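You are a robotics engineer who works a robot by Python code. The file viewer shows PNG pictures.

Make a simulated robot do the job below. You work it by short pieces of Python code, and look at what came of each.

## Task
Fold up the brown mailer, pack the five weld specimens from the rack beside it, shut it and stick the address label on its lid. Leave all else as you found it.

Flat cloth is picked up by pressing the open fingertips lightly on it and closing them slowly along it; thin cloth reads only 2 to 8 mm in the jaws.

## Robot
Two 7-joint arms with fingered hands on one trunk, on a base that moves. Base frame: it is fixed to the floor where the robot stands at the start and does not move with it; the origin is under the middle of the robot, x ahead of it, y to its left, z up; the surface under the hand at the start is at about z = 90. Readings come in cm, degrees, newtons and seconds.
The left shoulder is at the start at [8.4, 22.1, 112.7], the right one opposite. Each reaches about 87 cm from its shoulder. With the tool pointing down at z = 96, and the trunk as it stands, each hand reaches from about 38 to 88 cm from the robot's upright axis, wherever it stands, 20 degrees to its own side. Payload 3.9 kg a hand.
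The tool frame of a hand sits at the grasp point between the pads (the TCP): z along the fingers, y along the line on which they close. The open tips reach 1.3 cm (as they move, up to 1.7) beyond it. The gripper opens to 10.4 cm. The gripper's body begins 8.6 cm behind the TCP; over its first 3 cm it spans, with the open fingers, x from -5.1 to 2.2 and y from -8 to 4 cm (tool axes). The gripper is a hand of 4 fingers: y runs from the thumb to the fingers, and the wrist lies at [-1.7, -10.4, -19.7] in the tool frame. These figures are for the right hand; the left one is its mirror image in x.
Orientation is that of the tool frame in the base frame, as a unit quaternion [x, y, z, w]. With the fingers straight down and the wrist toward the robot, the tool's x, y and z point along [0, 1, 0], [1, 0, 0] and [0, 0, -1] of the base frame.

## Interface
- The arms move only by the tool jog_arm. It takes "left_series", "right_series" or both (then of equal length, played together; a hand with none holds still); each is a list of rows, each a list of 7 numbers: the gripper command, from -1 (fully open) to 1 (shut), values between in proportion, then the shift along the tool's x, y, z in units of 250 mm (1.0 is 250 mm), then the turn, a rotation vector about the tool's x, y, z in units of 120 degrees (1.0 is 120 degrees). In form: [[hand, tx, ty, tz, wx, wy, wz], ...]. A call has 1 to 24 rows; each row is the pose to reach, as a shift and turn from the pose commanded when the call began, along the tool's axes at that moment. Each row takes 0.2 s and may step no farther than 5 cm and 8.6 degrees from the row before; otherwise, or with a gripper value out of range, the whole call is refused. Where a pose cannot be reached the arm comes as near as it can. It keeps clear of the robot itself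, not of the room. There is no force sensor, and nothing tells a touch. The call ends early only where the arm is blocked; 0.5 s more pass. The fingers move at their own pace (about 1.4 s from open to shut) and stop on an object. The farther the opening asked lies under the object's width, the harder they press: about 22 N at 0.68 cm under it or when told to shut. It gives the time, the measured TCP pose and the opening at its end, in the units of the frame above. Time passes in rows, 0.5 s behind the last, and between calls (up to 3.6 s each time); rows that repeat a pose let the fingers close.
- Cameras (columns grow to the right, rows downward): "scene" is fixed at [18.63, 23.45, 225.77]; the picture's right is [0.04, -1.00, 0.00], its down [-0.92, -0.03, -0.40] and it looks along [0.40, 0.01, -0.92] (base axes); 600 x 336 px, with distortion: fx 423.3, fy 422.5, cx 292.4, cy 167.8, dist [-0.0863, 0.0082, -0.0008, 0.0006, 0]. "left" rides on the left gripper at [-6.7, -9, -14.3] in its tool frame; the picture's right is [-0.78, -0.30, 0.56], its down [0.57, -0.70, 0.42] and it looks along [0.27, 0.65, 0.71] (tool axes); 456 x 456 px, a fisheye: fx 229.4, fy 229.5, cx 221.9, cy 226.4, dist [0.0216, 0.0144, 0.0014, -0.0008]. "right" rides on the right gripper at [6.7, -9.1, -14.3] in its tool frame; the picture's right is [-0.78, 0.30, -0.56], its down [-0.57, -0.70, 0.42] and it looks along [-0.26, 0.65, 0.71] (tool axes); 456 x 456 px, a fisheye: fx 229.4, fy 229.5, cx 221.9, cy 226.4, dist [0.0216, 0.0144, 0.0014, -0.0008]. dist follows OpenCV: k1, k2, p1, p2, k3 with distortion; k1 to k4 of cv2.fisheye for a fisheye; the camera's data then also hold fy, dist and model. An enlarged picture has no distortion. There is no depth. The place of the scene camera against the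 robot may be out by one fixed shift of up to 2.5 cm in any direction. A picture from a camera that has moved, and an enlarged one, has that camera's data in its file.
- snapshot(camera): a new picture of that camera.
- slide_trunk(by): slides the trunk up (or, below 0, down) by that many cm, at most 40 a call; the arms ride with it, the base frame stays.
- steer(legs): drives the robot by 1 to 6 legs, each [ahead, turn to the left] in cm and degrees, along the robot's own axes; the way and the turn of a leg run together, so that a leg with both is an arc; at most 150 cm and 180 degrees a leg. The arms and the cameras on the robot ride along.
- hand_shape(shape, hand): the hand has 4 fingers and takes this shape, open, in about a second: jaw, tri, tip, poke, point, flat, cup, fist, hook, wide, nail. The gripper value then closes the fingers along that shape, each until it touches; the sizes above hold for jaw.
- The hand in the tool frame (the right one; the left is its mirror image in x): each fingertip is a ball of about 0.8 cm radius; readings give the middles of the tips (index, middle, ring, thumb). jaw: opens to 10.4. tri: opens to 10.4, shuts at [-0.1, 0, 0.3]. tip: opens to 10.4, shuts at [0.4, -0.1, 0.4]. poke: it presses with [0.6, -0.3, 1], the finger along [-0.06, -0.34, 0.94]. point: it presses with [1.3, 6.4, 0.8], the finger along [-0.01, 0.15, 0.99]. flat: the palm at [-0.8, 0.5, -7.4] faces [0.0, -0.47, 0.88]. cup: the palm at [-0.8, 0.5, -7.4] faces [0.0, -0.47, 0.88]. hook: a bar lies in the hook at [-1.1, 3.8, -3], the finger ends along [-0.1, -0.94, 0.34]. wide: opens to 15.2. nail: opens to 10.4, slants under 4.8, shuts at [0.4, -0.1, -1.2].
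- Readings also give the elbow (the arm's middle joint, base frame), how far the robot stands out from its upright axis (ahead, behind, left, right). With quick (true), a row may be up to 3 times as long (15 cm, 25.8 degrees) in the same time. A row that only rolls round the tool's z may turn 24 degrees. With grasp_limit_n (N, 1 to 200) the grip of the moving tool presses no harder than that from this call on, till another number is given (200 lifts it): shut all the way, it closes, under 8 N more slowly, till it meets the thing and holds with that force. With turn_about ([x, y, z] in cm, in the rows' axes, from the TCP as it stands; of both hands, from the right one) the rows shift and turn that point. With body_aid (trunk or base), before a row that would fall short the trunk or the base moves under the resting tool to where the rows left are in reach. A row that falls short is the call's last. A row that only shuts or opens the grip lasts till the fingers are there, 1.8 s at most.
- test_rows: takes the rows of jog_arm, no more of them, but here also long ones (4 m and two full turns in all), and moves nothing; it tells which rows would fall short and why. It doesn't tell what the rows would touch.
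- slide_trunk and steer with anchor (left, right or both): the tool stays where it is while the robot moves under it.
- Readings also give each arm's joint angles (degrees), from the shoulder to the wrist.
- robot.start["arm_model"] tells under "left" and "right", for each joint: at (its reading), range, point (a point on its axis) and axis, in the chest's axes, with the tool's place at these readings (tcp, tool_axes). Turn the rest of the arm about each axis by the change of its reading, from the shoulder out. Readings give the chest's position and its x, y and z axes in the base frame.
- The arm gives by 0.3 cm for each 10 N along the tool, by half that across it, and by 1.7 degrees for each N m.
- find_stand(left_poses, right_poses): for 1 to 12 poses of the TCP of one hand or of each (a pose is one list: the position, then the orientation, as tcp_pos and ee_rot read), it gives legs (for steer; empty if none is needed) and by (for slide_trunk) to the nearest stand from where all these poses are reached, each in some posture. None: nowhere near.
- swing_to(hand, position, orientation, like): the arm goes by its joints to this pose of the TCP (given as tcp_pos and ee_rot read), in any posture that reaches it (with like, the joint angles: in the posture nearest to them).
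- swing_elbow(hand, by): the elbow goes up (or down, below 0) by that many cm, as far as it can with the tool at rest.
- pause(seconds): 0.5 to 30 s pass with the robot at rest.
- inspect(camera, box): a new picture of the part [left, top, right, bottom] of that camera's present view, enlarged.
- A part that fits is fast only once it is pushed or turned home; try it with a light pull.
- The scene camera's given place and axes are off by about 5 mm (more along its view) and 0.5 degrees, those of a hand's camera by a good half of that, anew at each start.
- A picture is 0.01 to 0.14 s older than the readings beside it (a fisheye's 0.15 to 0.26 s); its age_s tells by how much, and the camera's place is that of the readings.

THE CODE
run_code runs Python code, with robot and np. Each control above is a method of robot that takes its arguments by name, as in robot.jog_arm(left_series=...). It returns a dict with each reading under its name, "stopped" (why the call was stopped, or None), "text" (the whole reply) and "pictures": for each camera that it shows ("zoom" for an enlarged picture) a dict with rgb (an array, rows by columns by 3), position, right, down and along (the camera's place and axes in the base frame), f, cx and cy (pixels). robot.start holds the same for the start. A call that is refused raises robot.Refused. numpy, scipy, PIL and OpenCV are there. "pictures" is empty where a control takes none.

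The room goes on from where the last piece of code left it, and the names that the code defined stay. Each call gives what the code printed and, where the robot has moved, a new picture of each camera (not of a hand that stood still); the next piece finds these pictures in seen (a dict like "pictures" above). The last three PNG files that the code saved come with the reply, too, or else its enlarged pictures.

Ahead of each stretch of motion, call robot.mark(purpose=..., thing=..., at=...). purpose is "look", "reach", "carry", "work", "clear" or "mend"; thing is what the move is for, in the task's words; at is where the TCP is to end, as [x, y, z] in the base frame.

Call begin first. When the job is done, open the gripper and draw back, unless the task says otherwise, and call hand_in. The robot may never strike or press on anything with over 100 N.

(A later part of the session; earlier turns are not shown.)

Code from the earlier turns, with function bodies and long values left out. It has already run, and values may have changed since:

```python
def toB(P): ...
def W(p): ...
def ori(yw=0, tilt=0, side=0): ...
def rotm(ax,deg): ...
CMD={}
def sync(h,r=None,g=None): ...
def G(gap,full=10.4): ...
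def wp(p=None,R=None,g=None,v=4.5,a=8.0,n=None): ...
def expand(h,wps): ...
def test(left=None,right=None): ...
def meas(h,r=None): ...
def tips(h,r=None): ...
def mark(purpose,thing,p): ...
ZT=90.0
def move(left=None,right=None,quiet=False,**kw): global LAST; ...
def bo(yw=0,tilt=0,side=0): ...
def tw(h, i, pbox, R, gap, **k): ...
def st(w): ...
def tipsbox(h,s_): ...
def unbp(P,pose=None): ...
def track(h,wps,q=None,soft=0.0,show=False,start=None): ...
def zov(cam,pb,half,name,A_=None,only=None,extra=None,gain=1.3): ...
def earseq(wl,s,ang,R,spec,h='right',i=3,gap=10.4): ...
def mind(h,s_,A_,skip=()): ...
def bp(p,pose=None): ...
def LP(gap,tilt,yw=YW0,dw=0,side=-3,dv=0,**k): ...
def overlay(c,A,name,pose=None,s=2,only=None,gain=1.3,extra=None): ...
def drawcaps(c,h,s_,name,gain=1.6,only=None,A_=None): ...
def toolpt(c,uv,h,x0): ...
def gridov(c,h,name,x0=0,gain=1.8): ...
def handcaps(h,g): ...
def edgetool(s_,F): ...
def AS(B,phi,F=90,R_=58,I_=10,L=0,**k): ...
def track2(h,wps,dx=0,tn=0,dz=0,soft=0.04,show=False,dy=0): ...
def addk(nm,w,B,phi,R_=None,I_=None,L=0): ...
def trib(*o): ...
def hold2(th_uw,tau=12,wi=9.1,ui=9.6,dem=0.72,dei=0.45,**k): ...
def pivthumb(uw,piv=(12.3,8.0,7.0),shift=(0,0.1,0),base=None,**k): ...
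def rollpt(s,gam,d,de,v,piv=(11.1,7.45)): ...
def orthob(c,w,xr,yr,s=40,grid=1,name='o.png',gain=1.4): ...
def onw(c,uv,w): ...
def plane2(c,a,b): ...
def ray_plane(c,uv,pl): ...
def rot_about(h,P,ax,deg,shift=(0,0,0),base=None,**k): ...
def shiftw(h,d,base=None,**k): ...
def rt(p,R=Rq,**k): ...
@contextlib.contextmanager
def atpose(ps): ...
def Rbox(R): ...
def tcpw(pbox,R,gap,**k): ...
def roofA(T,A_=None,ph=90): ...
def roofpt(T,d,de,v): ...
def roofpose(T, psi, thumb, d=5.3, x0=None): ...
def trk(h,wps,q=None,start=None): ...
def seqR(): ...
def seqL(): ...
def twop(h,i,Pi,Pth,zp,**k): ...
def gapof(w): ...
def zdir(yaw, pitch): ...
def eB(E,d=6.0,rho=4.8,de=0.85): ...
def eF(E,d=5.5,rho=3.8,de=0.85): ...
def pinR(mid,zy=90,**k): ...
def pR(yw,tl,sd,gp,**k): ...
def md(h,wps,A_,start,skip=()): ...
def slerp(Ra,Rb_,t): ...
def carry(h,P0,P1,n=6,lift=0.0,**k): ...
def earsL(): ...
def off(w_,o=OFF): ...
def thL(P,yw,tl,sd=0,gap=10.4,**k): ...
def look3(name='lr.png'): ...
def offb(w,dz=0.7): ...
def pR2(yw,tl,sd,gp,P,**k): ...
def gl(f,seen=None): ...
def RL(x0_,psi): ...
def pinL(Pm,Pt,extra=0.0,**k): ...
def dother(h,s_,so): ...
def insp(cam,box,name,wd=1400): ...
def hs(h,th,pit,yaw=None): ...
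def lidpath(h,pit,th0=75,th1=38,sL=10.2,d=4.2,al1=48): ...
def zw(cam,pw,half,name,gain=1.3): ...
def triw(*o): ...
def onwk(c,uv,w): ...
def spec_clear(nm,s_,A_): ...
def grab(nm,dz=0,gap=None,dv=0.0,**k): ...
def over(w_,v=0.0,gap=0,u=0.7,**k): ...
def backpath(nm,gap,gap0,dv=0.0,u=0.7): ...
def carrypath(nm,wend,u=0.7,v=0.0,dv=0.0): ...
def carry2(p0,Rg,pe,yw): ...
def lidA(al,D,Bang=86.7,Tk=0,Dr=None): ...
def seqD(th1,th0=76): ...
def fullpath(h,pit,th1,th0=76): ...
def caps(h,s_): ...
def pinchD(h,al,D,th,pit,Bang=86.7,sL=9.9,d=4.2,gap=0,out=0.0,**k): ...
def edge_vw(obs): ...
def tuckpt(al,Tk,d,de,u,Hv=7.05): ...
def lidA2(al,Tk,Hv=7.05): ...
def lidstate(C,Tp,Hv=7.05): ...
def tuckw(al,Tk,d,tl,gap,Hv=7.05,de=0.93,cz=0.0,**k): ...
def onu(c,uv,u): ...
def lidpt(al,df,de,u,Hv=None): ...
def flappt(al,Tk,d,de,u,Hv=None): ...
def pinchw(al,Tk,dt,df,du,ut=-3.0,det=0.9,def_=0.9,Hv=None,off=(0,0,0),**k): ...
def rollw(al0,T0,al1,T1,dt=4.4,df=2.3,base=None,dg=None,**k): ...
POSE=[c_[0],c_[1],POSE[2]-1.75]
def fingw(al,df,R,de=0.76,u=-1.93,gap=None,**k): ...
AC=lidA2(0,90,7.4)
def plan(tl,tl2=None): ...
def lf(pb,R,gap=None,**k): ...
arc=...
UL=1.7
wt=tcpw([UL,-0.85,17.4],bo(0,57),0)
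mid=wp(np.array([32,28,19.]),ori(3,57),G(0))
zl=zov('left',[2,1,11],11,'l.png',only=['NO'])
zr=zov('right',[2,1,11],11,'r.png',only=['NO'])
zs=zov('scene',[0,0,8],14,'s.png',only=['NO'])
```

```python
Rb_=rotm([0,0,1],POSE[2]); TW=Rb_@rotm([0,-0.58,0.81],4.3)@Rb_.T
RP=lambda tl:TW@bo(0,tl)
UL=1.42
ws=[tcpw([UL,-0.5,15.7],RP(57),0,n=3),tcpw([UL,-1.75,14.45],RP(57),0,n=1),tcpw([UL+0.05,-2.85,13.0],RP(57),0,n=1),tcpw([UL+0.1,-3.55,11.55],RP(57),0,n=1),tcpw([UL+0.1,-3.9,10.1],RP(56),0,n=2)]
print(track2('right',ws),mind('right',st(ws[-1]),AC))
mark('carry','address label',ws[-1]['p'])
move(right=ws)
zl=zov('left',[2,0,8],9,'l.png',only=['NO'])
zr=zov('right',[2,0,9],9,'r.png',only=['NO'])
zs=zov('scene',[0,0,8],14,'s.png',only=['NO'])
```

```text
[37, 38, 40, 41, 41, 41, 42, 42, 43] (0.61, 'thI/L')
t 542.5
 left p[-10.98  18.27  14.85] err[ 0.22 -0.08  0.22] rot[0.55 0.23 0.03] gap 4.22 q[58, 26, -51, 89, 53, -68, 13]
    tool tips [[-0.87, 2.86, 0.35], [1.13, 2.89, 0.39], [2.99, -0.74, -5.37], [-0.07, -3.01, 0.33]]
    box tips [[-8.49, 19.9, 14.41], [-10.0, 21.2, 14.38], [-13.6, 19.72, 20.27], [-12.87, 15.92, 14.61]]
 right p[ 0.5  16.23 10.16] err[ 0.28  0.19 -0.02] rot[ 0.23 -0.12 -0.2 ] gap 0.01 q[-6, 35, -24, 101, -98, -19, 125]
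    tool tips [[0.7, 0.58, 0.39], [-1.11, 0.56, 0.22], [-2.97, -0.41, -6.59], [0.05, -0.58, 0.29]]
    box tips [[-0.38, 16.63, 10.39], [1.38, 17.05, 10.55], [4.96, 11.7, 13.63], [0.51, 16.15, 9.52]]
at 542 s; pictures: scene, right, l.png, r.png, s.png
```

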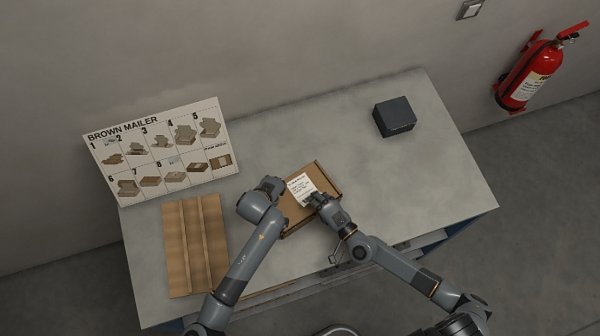

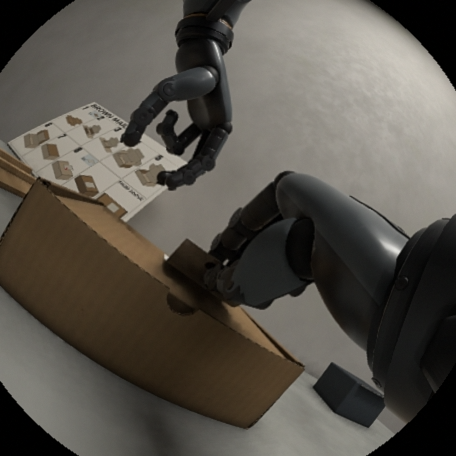

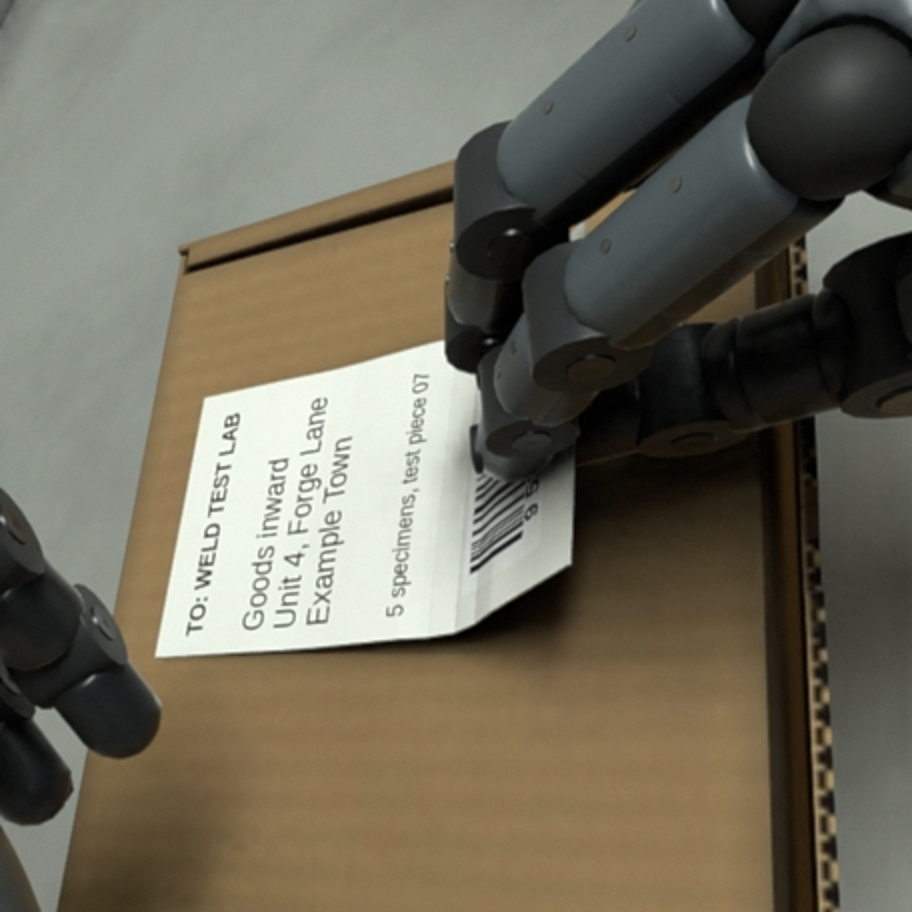

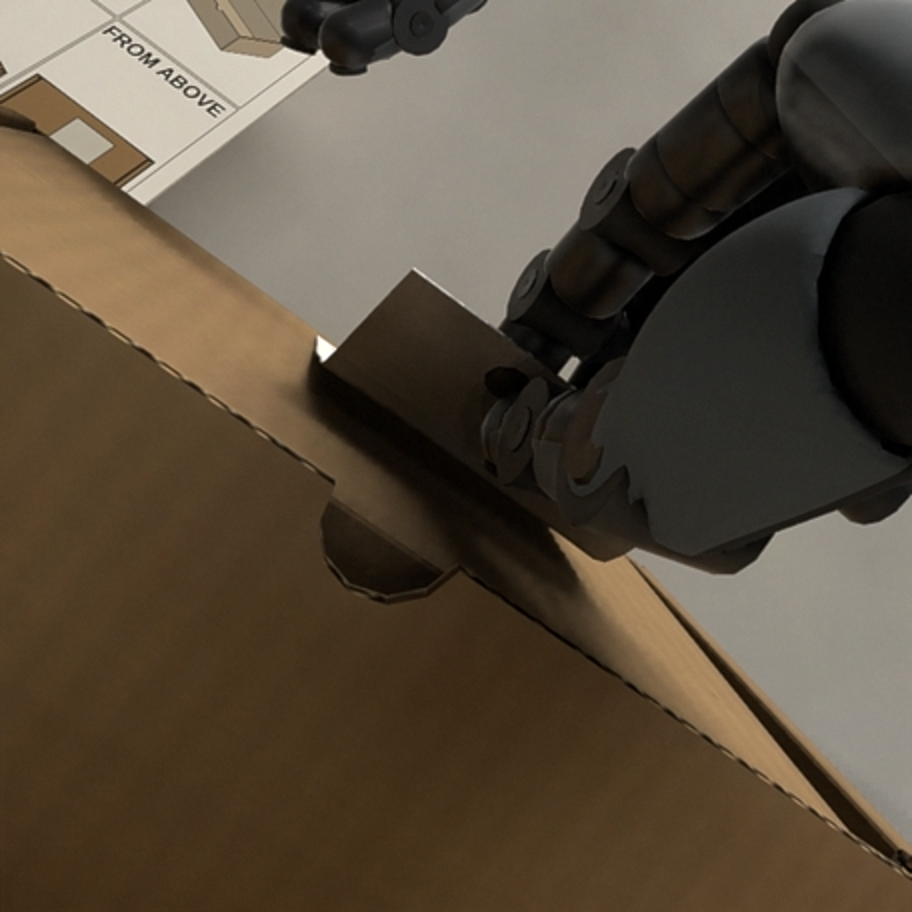

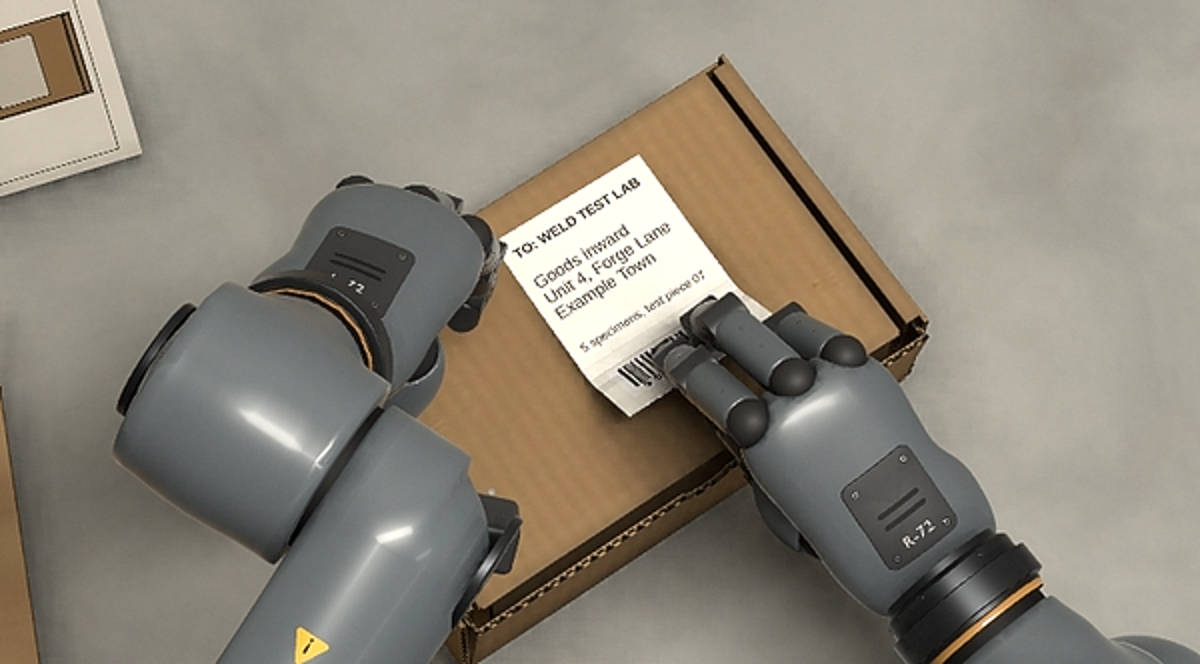

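```python
print('far L',trib((zs,(499,237)),(zl,(156,657))),'far R',trib((zs,(640,155)),(zl,(204,398))),'near L',trib((zs,(630,416)),(zl,(572,563)),(zr,(414,268))),'kink',trib((zs,(592,382)),(zl,(455,633)),(zr,(325,361))))
print('on lid plane: scene',onw(zs,(499,237),7.42),onw(zs,(640,155),7.42),'lid BR',onw(zs,(708,74),7.42),'lid FR',onw(zs,(899,337),7.15),'lid FL',onw(zs,(477,600),7.15))
print('left',onw(zl,(156,657),7.42),onw(zl,(204,398),7.42),'lid BR',onw(zl,(184,273),7.42))
```

```text
far L (array([-1.31,  6.02,  7.5 ]), [0.13, 0.13]) far R (array([5.8 , 5.59, 8.03]), [0.05, 0.05]) near L (array([-1.65, -4.49, 10.49]), [0.08, 0.1, 0.03]) kink (array([-1.61, -1.66,  7.95]), [0.12, 0.13, 0.02])
on lid plane: scene [-1.17  5.99  7.36] [6.   5.77 7.36] lid BR [10.65  7.29  7.36] lid FR [10.45 -7.12  7.09] lid FL [-10.66  -6.7    7.09]
left [-1.34  6.19  7.36] [6.33 6.1  7.36] lid BR [11.04  7.58  7.36]
at 542 s; pictures: none, as the robot has not moved
```

```python
RD=bo(-88,0)
def dab(v,wz,u=2.35,**k): return wp(bp([u,v,wz])-RD@np.array([0,0,0.36]),RD,CMD['left'][2],**k)
lidw=lambda v:7.25+0.021*v
ws=[dab(4.1,11.0,u=1.2),dab(4.1,lidw(4.1)+1.5,n=1),dab(4.1,lidw(4.1)+0.5,n=2)]
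print(track2('left',ws),[dother('left',st(w),CMD['right']) for w in ws]); print(tipsbox('left',st(ws[-1])))
for s_ in expand('left',ws): print(dother('left',s_,CMD['right']),end=' ')
mark('work','address label',ws[-1]['p'])
move(left=ws)
print(np.round(unbp(tips('left')),2))
zr=zov('right',[2,0,9],9,'r.png',only=['NO'])
zl=zov('left',[2,0,8],9,'l.png',only=['NO'])
```

```text
[48, 46, 42, 37, 31, -0.5, -2.0, -2.1, -2.3] [(4.98, 'idxT/midT'), (5.58, 'idxT/midT'), (5.36, 'palm/midM')]
[[ 5.33  3.3   7.8 ]
 [ 5.26  5.29  7.78]
 [ 5.19  7.38  8.19]
 [-0.6   4.    7.93]]
(5.8, 'idxT/idxM') (4.92, 'idxT/idxM') (4.66, 'idxT/idxT') (4.61, 'idxT/midT') (4.98, 'idxT/midT') (5.58, 'idxT/midT') (5.56, 'palm/midM') (5.36, 'palm/midM') NOTE ['left hand out of reach, approached as far as the arm can: row 6 (row 6: the arm is stretched; short by 2.6 cm and 0.0 degrees)']
t 544.3
 left p[-2.21 23.49 11.84] err[-1.16 -0.56  3.58] rot[0.36 0.33 0.29] gap 4.22 q[82, -4, -47, 24, 85, -63, -50]
    tool tips [[-0.87, 2.86, 0.35], [1.13, 2.89, 0.39], [2.99, -0.74, -5.37], [-0.07, -3.01, 0.33]]
    box tips [[0.77, 23.51, 11.47], [0.21, 25.43, 11.45], [-3.78, 26.1, 17.24], [-5.07, 22.54, 11.52]]
 right p[ 0.46 16.22 10.15] err[ 0.24  0.17 -0.03] rot[ 0.15 -0.12 -0.02] gap 0.01 q[-6, 35, -24, 101, -98, -19, 125]
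    tool tips [[0.65, 0.56, 0.33], [-1.11, 0.56, 0.22], [-2.97, -0.41, -6.59], [0.05, -0.58, 0.29]]
    box tips [[-0.35, 16.56, 10.4], [1.34, 17.03, 10.54], [4.93, 11.7, 13.63], [0.47, 16.13, 9.51]]
[[ 3.96  3.12 11.38]
 [ 3.91  5.1  11.35]
 [ 0.27  6.76 17.09]
 [-1.88  3.68 11.43]]
at 544 s; pictures: scene, left, r.png, l.png
```

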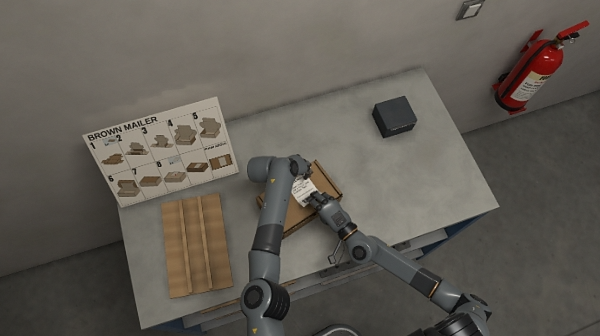

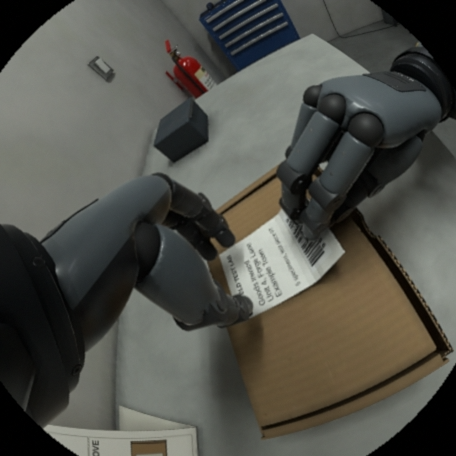

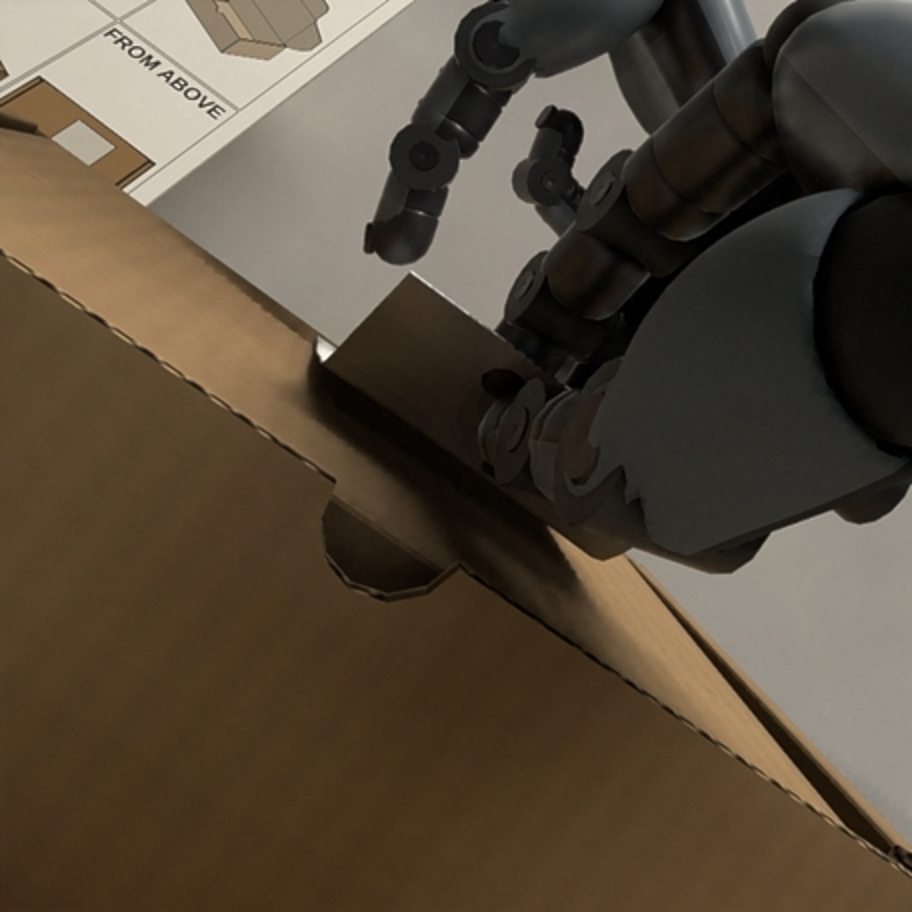

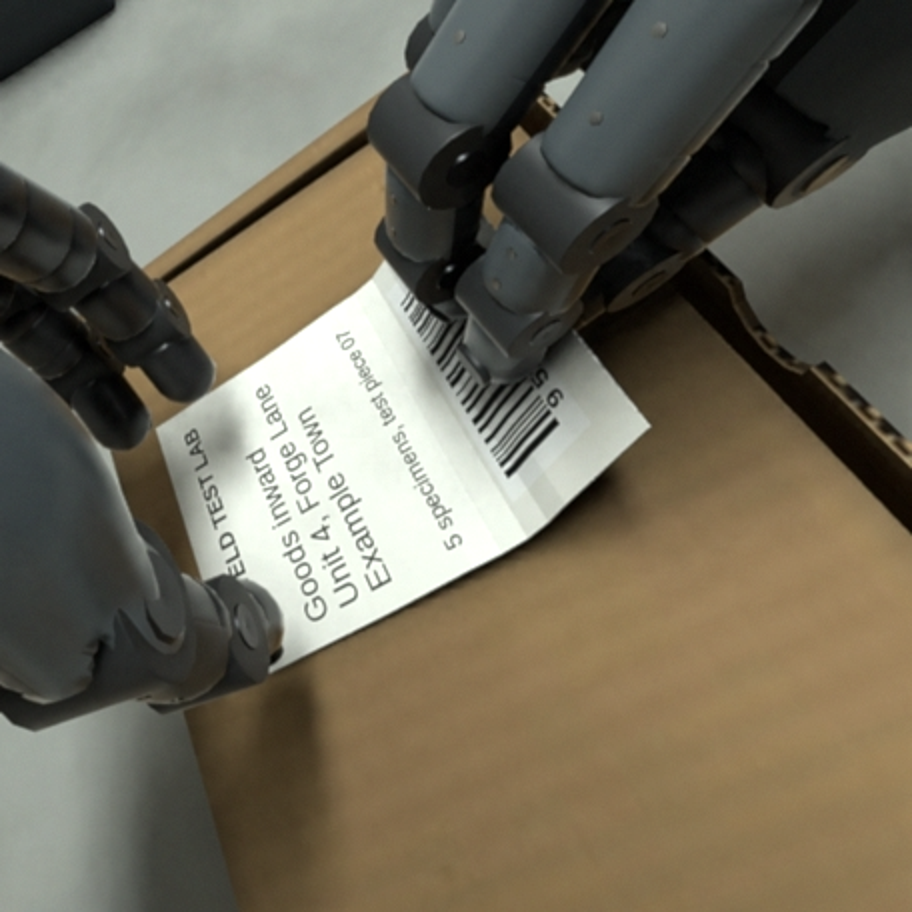

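```python
g_=CMD['left'][2]; sync('left'); CMD['left'][0]=CMD['left'][0]-[0.1,-0.05,0.2]
for yw in [-75,-70,-65,-60]:
    RD=bo(yw,0)
    ws=[dab(3.9,lidw(4.1)+2.2),dab(3.9,lidw(4.1)+0.5,n=2)]
    print(yw,track2('left',ws),[dother('left',st(w),CMD['right']) for w in ws],np.round(tipsbox('left',st(ws[-1]))[[0,1,3]],1).tolist())
```

```text
-75 [19, 22, 23, 22, 21] [(4.69, 'thI/idxT'), (4.64, 'thK/idxM')] [[5.4, 3.8, 7.8], [4.9, 5.7, 7.8], [-0.5, 3.1, 7.9]]
-70 [19, 23, 25, 26, 25, 24] [(4.37, 'thI/idxT'), (4.3, 'thK/idxM')] [[5.4, 4.1, 7.8], [4.8, 5.9, 7.8], [-0.4, 2.9, 7.9]]
-65 [19, 24, 26, 27, 26, 26] [(4.05, 'thI/idxT'), (3.97, 'thK/idxM')] [[5.4, 4.3, 7.8], [4.6, 6.1, 7.8], [-0.3, 2.7, 7.9]]
-60 [19, 24, 26, 28, 28, 27, 27] [(3.73, 'thI/idxT'), (3.65, 'thK/idxM')] [[5.4, 4.6, 7.8], [4.4, 6.3, 7.8], [-0.2, 2.4, 7.9]]
at 544 s; pictures: none, as the robot has not moved
```

```python
RD=bo(-72,0)
ws=[dab(3.7,lidw(4)+2.0),dab(3.7,lidw(4)+0.5,n=2)]
test(left=ws)
```

```text
4 rows: every row is in reach
left fingertips at the last pose, as now bent (base frame): [[70.2, 18.4, 97.9], [71.3, 20.0, 97.9], [69.5, 23.7, 103.7], [65.9, 22.6, 98.0]]
at 544 s; pictures: scene
```

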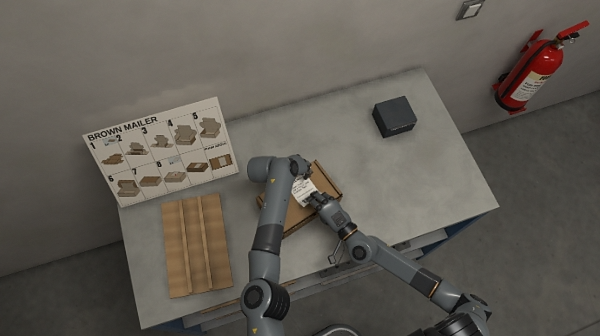

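```python
chk=np.array([unbp(toB(np.array(p))-[0,0,ZT]) for p in [[70.2, 18.4, 97.9], [71.3, 20.0, 97.9], [65.9, 22.6, 98.0]]]); print(np.round(chk,2), tipsbox('left',st(ws[-1]))[[0,1,3]])
assert np.abs(chk-tipsbox('left',st(ws[-1]))[[0,1,3]]).max()<0.6
mark('work','address label',ws[-1]['p'])
move(left=ws)
print(np.round(unbp(tips('left')),2))
zr=zov('right',[2,0,9],9,'r.png',only=['NO'])
zl=zov('left',[2,0,8],9,'l.png',only=['NO'])
```

```text
[[ 5.44  3.73  7.84]
 [ 4.8   5.55  7.84]
 [-0.44  2.73  7.93]] [[ 5.44  3.75  7.79]
 [ 4.82  5.65  7.77]
 [-0.46  2.79  7.93]]
t 545.6
 left p[-0.74 23.54  8.94] err[ 0.21 -0.13  0.68] rot[ 0.35 -0.08  0.  ] gap 4.3 q[74, 2, -59, 43, 76, -52, -20]
    tool tips [[-0.87, 2.86, 0.35], [1.13, 2.89, 0.39], [2.99, -0.74, -5.37], [-0.05, -3.01, 0.32]]
    box tips [[2.13, 24.37, 8.6], [1.07, 26.06, 8.57], [-3.0, 25.61, 14.32], [-3.24, 21.86, 8.61]]
 right p[ 0.49 16.08 10.2 ] err[0.28 0.03 0.02] rot[ 0.26 -0.02 -0.03] gap 0.01 q[-6, 34, -23, 101, -98, -19, 125]
    tool tips [[0.65, 0.56, 0.33], [-1.11, 0.56, 0.22], [-2.97, -0.41, -6.59], [-0.02, -0.76, 0.24]]
    box tips [[-0.32, 16.42, 10.45], [1.38, 16.89, 10.59], [4.97, 11.56, 13.66], [0.62, 15.88, 9.44]]
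[[ 5.49  3.58  8.53]
 [ 4.9   5.48  8.5 ]
 [ 0.89  6.09 14.2 ]
 [-0.3   2.56  8.54]]
at 546 s; pictures: scene, left, r.png, l.png
```

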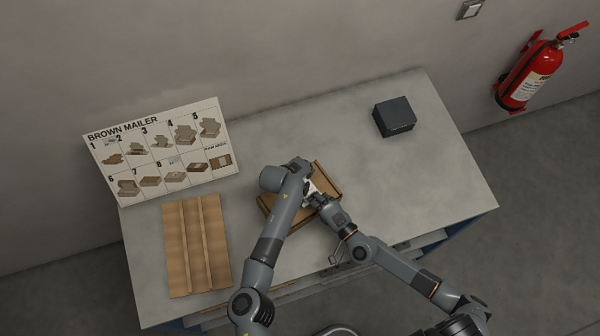

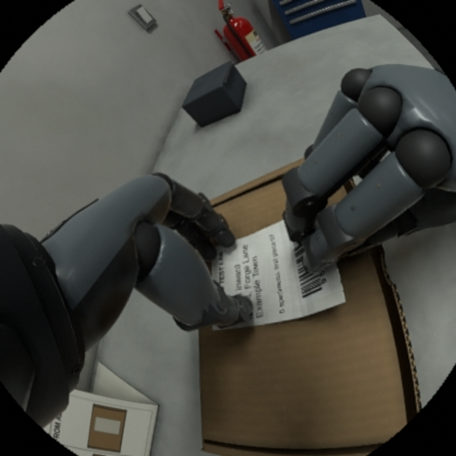

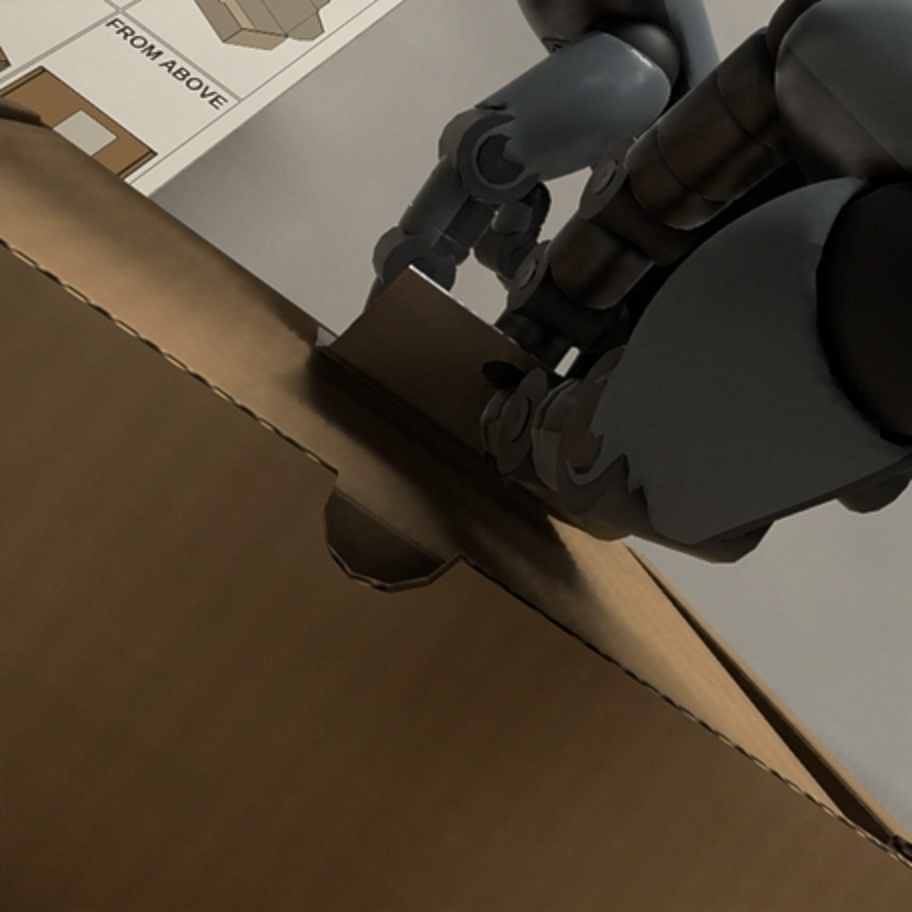

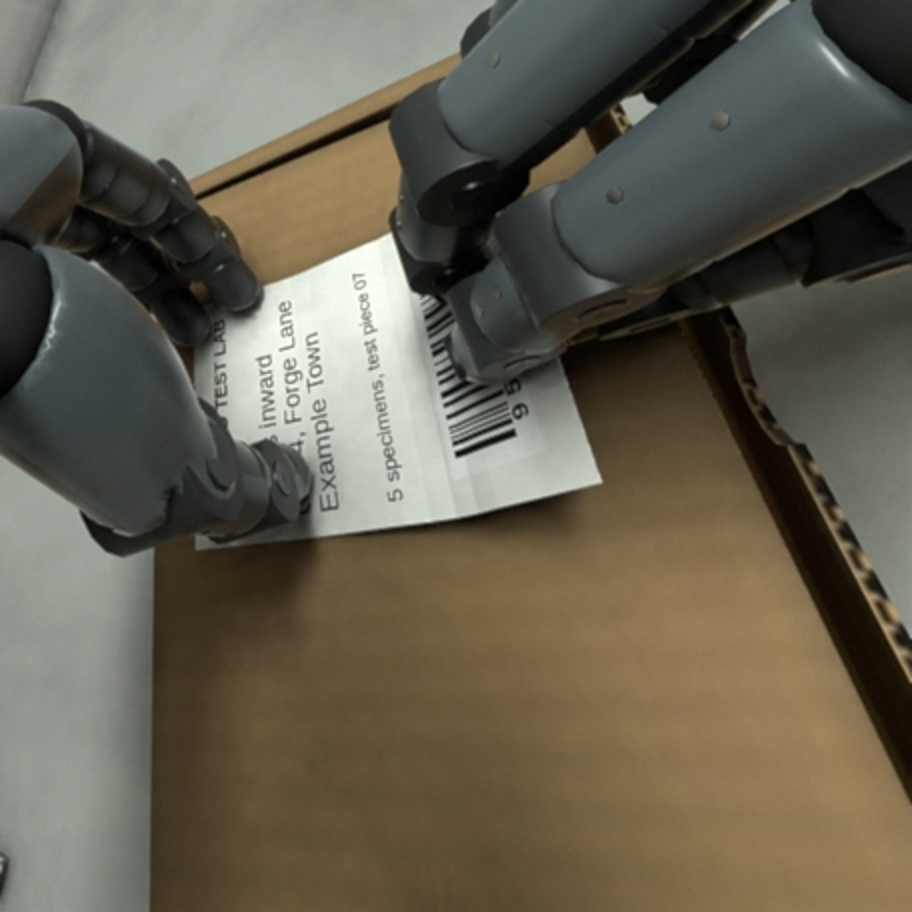

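```python
w1=shiftw('right',[0,-0.2,0.6],n=2); w1['g']=G(2.0)
w2=shiftw('right',[0,-3.6,0.7],n=3); w2['g']=G(2.6)
w3=tcpw([9,-15,14],bo(12,50),4)
print(track2('right',[w1,w2,w3]),[mind('right',st(w),AC) for w in (w1,w2,w3)])
mark('clear','address label',w3['p'])
move(right=[w1,w2,w3])
zr=zov('right',[2,0,7],9,'r.png',only=['NO'])
zl=zov('left',[2,0,8],9,'l.png',only=['NO'])
```

```text
[43, 43, 42, 40, 38, 37, 31, 27, 12] [(0.63, 'thT/L'), (0.55, 'thT/F'), (8.63, 'thT/F')]
t 548.3
 left p[-0.69 23.47  8.88] err[ 0.26 -0.2   0.62] rot[ 0.14 -0.22  0.16] gap 4.3 q[74, 3, -61, 44, 78, -51, -19]
    tool tips [[-0.9, 2.98, 0.4], [1.04, 2.99, 0.43], [2.99, -0.74, -5.37], [0.03, -2.94, 0.35]]
    box tips [[2.3, 24.34, 8.49], [1.24, 25.97, 8.46], [-2.97, 25.55, 14.25], [-3.17, 21.88, 8.52]]
 right p[10.43  7.02 14.01] err[ 0.03 -0.16 -0.11] rot[ 0.39  0.13 -0.27] gap 3.92 q[-29, 72, -9, 120, -102, -22, 161]
    tool tips [[0.87, 2.69, 0.43], [-1.18, 2.75, 0.36], [-3.0, -0.68, -5.38], [-0.02, -2.85, 0.25]]
    box tips [[8.73, 8.46, 15.81], [10.57, 9.36, 15.9], [15.16, 4.28, 16.92], [11.18, 5.58, 11.65]]
at 548 s; pictures: scene, right, r.png, l.png
```

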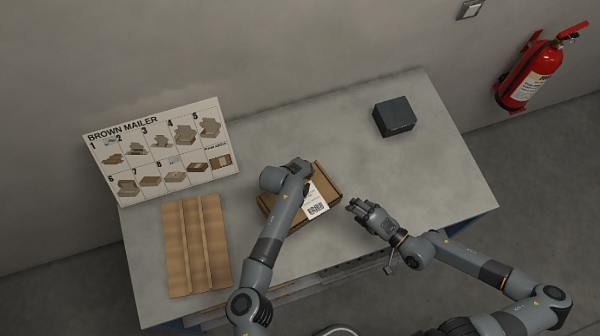

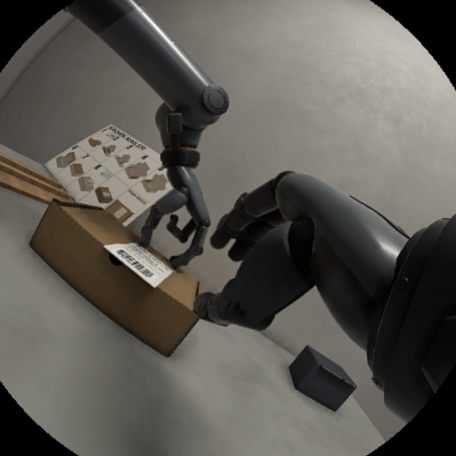

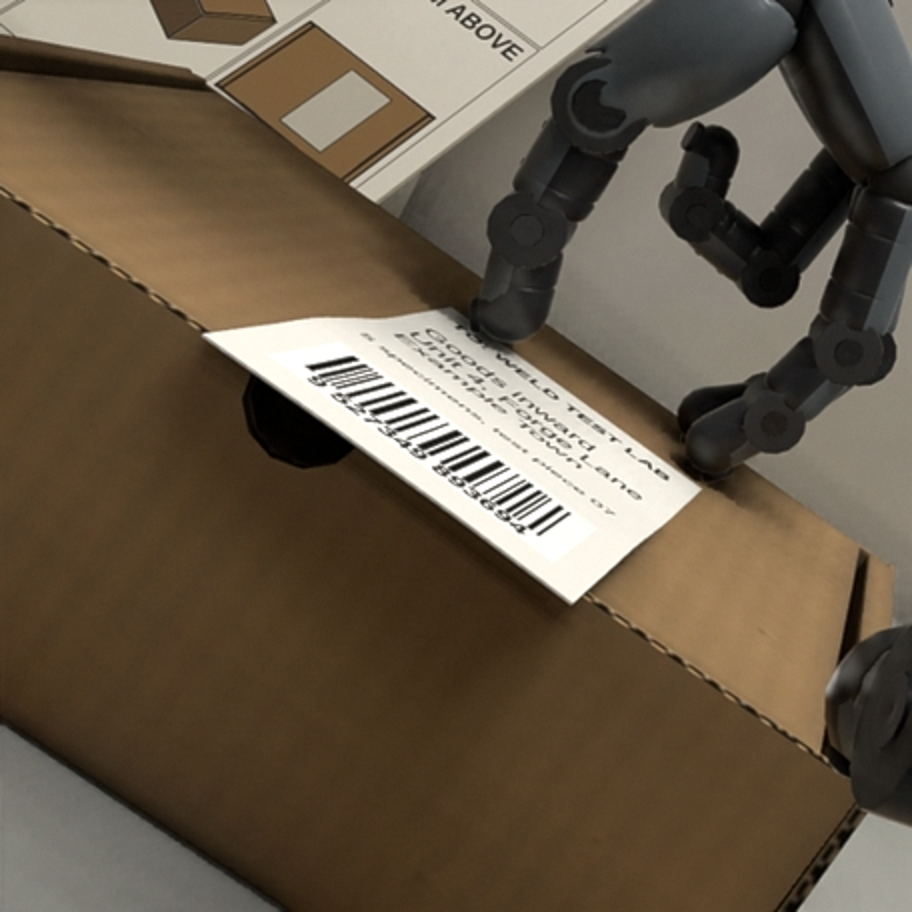

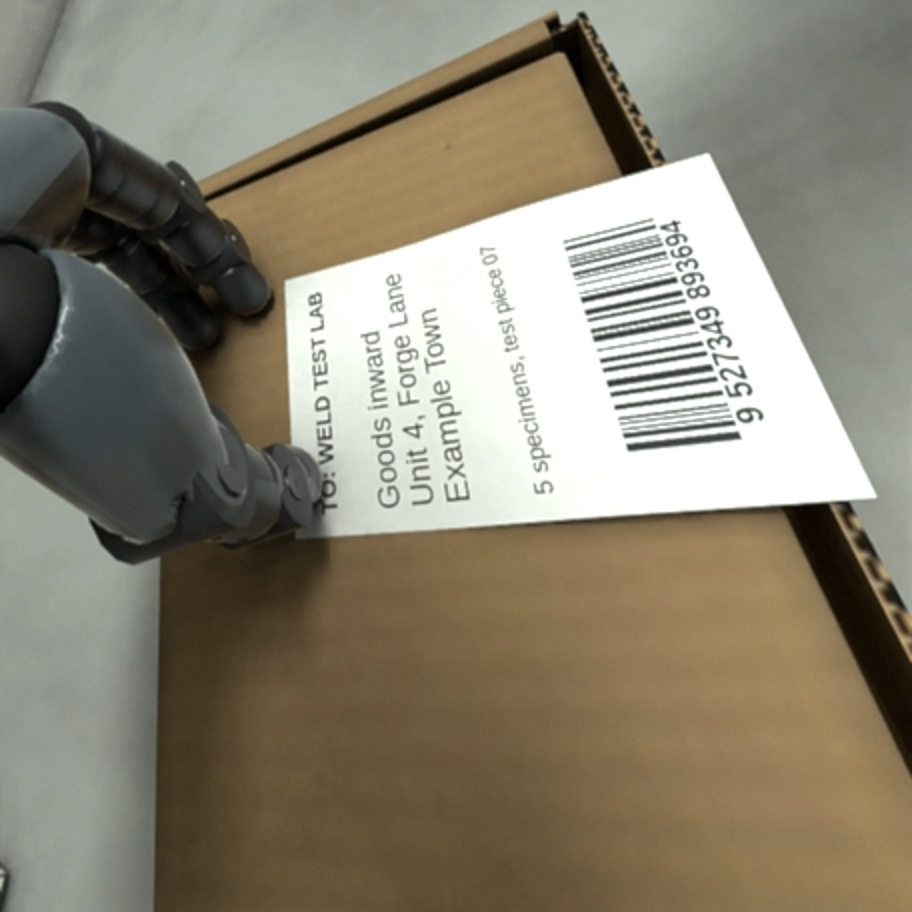

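```python
zs=zov('scene',[2,-3,8],9,'s.png',only=['NO'],gain=1.0)
print('near L',trib((zr,(203,334)),(zl,(877,498))),'near R',trib((zr,(571,603)),(zl,(709,153))),'far R',trib((zr,(701,489)),(zl,(285,280))),'far L',trib((zr,(455,308)),(zl,(298,538))))
print('kink1 R',trib((zr,(637,548)),(zl,(530,204))),'kink2 R',trib((zr,(673,520)),(zl,(412,245))))
zr2=zov('right',[2,-4,7.5],5.5,'r.png',only=['NO'],gain=1.0)
zl2=zov('left',[0,-3,7.5],6.5,'l.png',only=['NO'],gain=0.9)
```

```text
near L (array([-1.99, -8.43,  7.51]), [0.17, 0.17]) near R (array([ 5.55, -8.91,  7.48]), [0.07, 0.07]) far R (array([6.22, 2.56, 7.38]), [0.03, 0.03]) far L (array([-1.32,  2.97,  7.41]), [0.18, 0.18])
kink1 R (array([ 5.83, -4.97,  7.59]), [0.1, 0.1]) kink2 R (array([ 6.  , -1.66,  7.46]), [0.18, 0.18])
at 548 s; pictures: s.png, r.png, l.png
```

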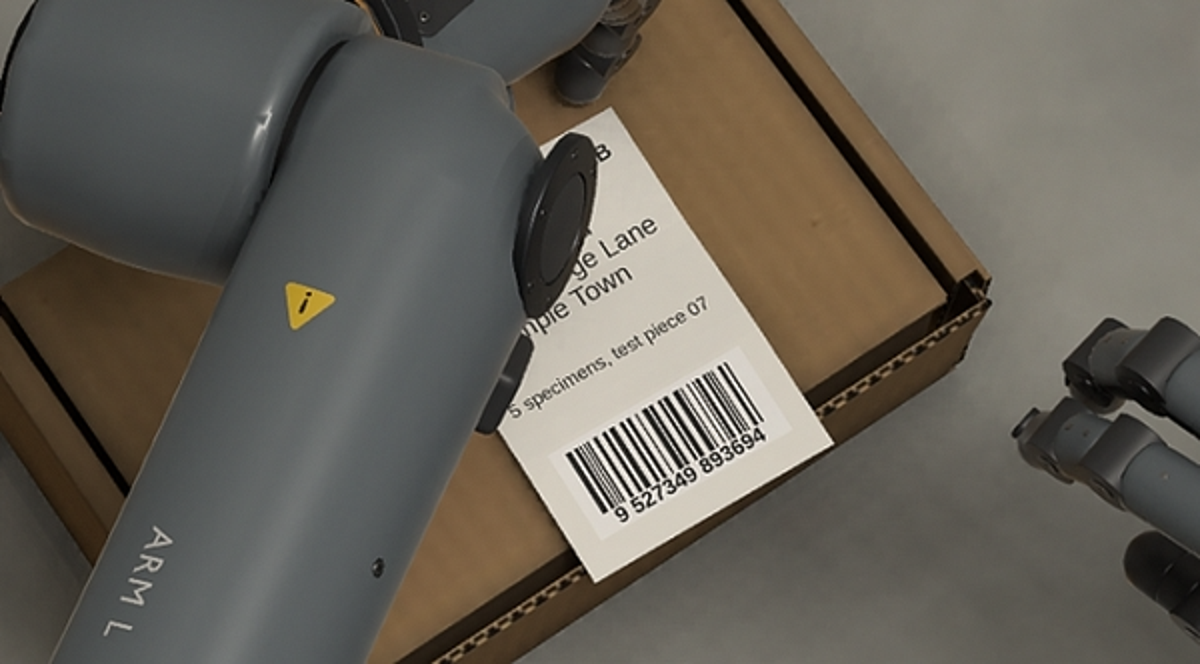

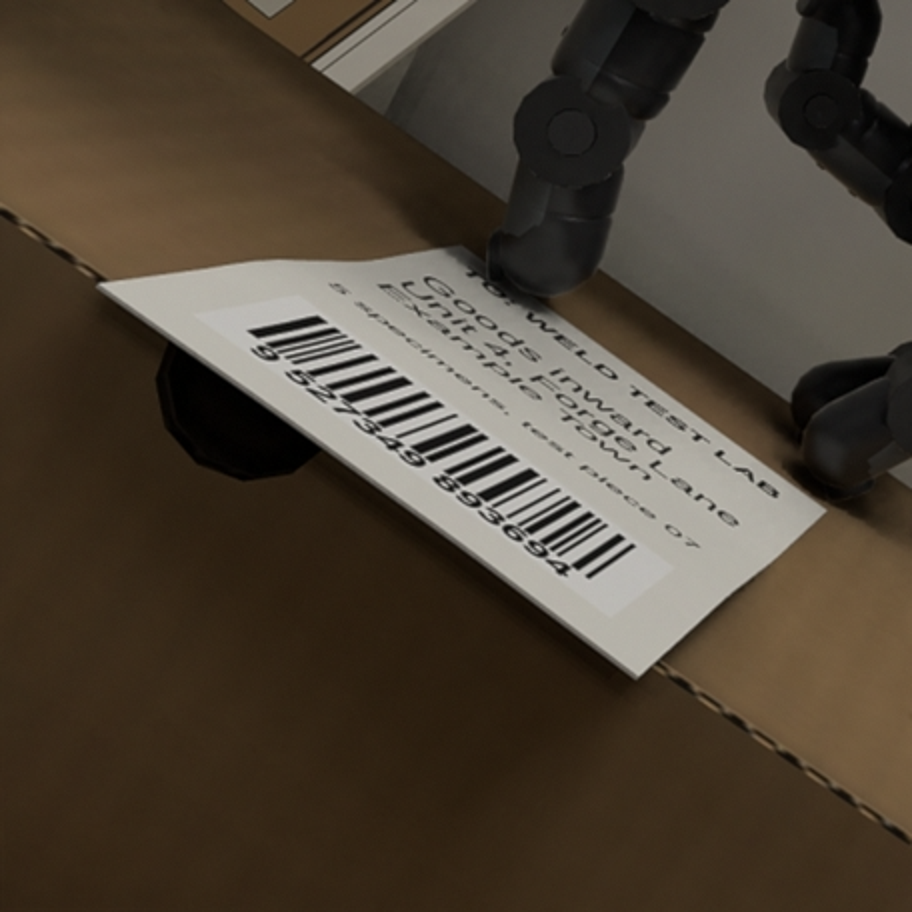

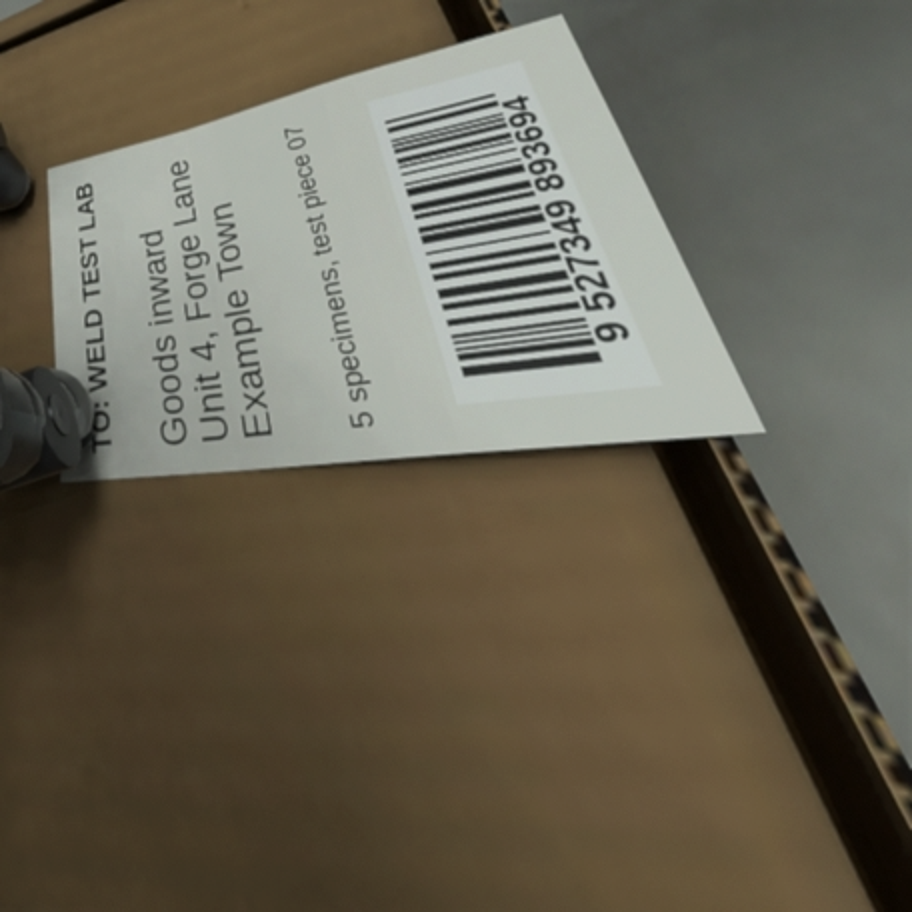

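```python
print('wall top outer',edge_vw([(zr2,(700,708)),(zr2,(60,256)),(zl2,(790,540))]),'scene',onw(zs,(900,372),7.45),onw(zs,(520,622),7.45),'label',onw(zs,(594,582),7.5),onw(zs,(834,443),7.5))
RQ=bo(-2,56)
def th(v,w_,gap,u=1.7,**k): return tw('right',3,[u,v,w_],RQ,gap,**k)
ws=[th(-11.5,7.0,2.6,u=3.0),th(-8.85,6.25,2.6,n=2)]
ws2=[th(-8.8,7.2,2.6,n=1),th(-8.45,8.0,2.6,n=1),th(-7.6,8.65,2.6,n=2)]
print(track2('right',ws+ws2),[mind('right',st(w),AC) for w in ws+ws2],[dother('right',st(w),CMD['left']) for w in ws+ws2])
test(right=ws+ws2)
```

```text
wall top outer (array([-8.14,  7.41]), array([-0.04,  0.04,  0.  ])) scene [ 8.19 -8.24  7.39] [-4.25 -8.27  7.39] label [-2.02 -8.47  7.44] [ 5.52 -8.89  7.44]
[13, 26, 30, 35, 37, 40, 38, 37, 38, 38] [(2.19, 'idxT/F'), (-0.02, 'thT/F'), (-0.16, 'thT/F'), (-0.27, 'thT/F'), (0.29, 'thT/F')] [(9, ''), (7.41, 'idxT/thI'), (7.39, 'idxT/thI'), (6.98, 'idxT/thK'), (6.05, 'idxT/thK')]
9 rows: every row is in reach
right fingertips at the last pose, as now bent (base frame): [[60.6, 17.0, 102.6], [61.8, 15.4, 102.7], [57.2, 10.0, 103.0], [58.5, 14.5, 98.0]]
at 548 s; pictures: scene
```

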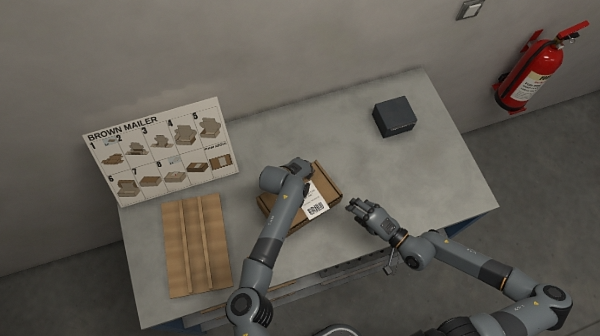

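```python
ws=[th(-12.0,7.2,2.6,u=5.0),th(-9.35,6.15,2.6,u=3.6,n=2)]
print(track2('right',ws))
mark('mend','address label',ws[-1]['p'])
move(right=ws)
print(np.round(unbp(tips('right')),2))
zr=zov('right',[3,-8,7.5],4.5,'r.png',only=['NO'],gain=1.5)
zl=zov('left',[3,-7,7.5],6,'l.png',only=['NO'],gain=1.1)
zs=zov('scene',[3,-7,8],7,'s.png',only=['NO'],gain=1.2)
```

```text
[13, 28, 34, 37, 39]
t 549.6
 left p[-0.66 23.49  8.9 ] err[ 0.29 -0.18  0.64] rot[ 0.49 -0.29 -0.15] gap 4.33 q[74, 3, -61, 44, 78, -51, -20]
    tool tips [[-0.9, 2.98, 0.4], [1.11, 2.9, 0.44], [2.99, -0.74, -5.37], [0.08, -3.07, 0.23]]
    box tips [[2.33, 24.35, 8.52], [1.17, 25.99, 8.49], [-2.93, 25.55, 14.28], [-3.29, 21.89, 8.64]]
 right p[ 3.55 12.3   8.02] err[ 0.1   0.11 -0.08] rot[ 0.1   0.25 -0.15] gap 2.67 q[-12, 39, -27, 104, -96, -30, 128]
    tool tips [[0.88, 1.93, 0.38], [-1.1, 1.96, 0.32], [-3.0, -0.68, -5.38], [0.02, -2.03, 0.2]]
    box tips [[2.39, 13.46, 9.41], [4.33, 13.87, 9.47], [7.56, 8.24, 10.44], [3.74, 11.35, 6.22]]
[[  2.94  -6.93   9.34]
 [  4.9   -7.04   9.39]
 [  6.56 -13.26  10.36]
 [  3.69  -9.3    6.17]]
at 550 s; pictures: scene, right, r.png, l.png, s.png
```

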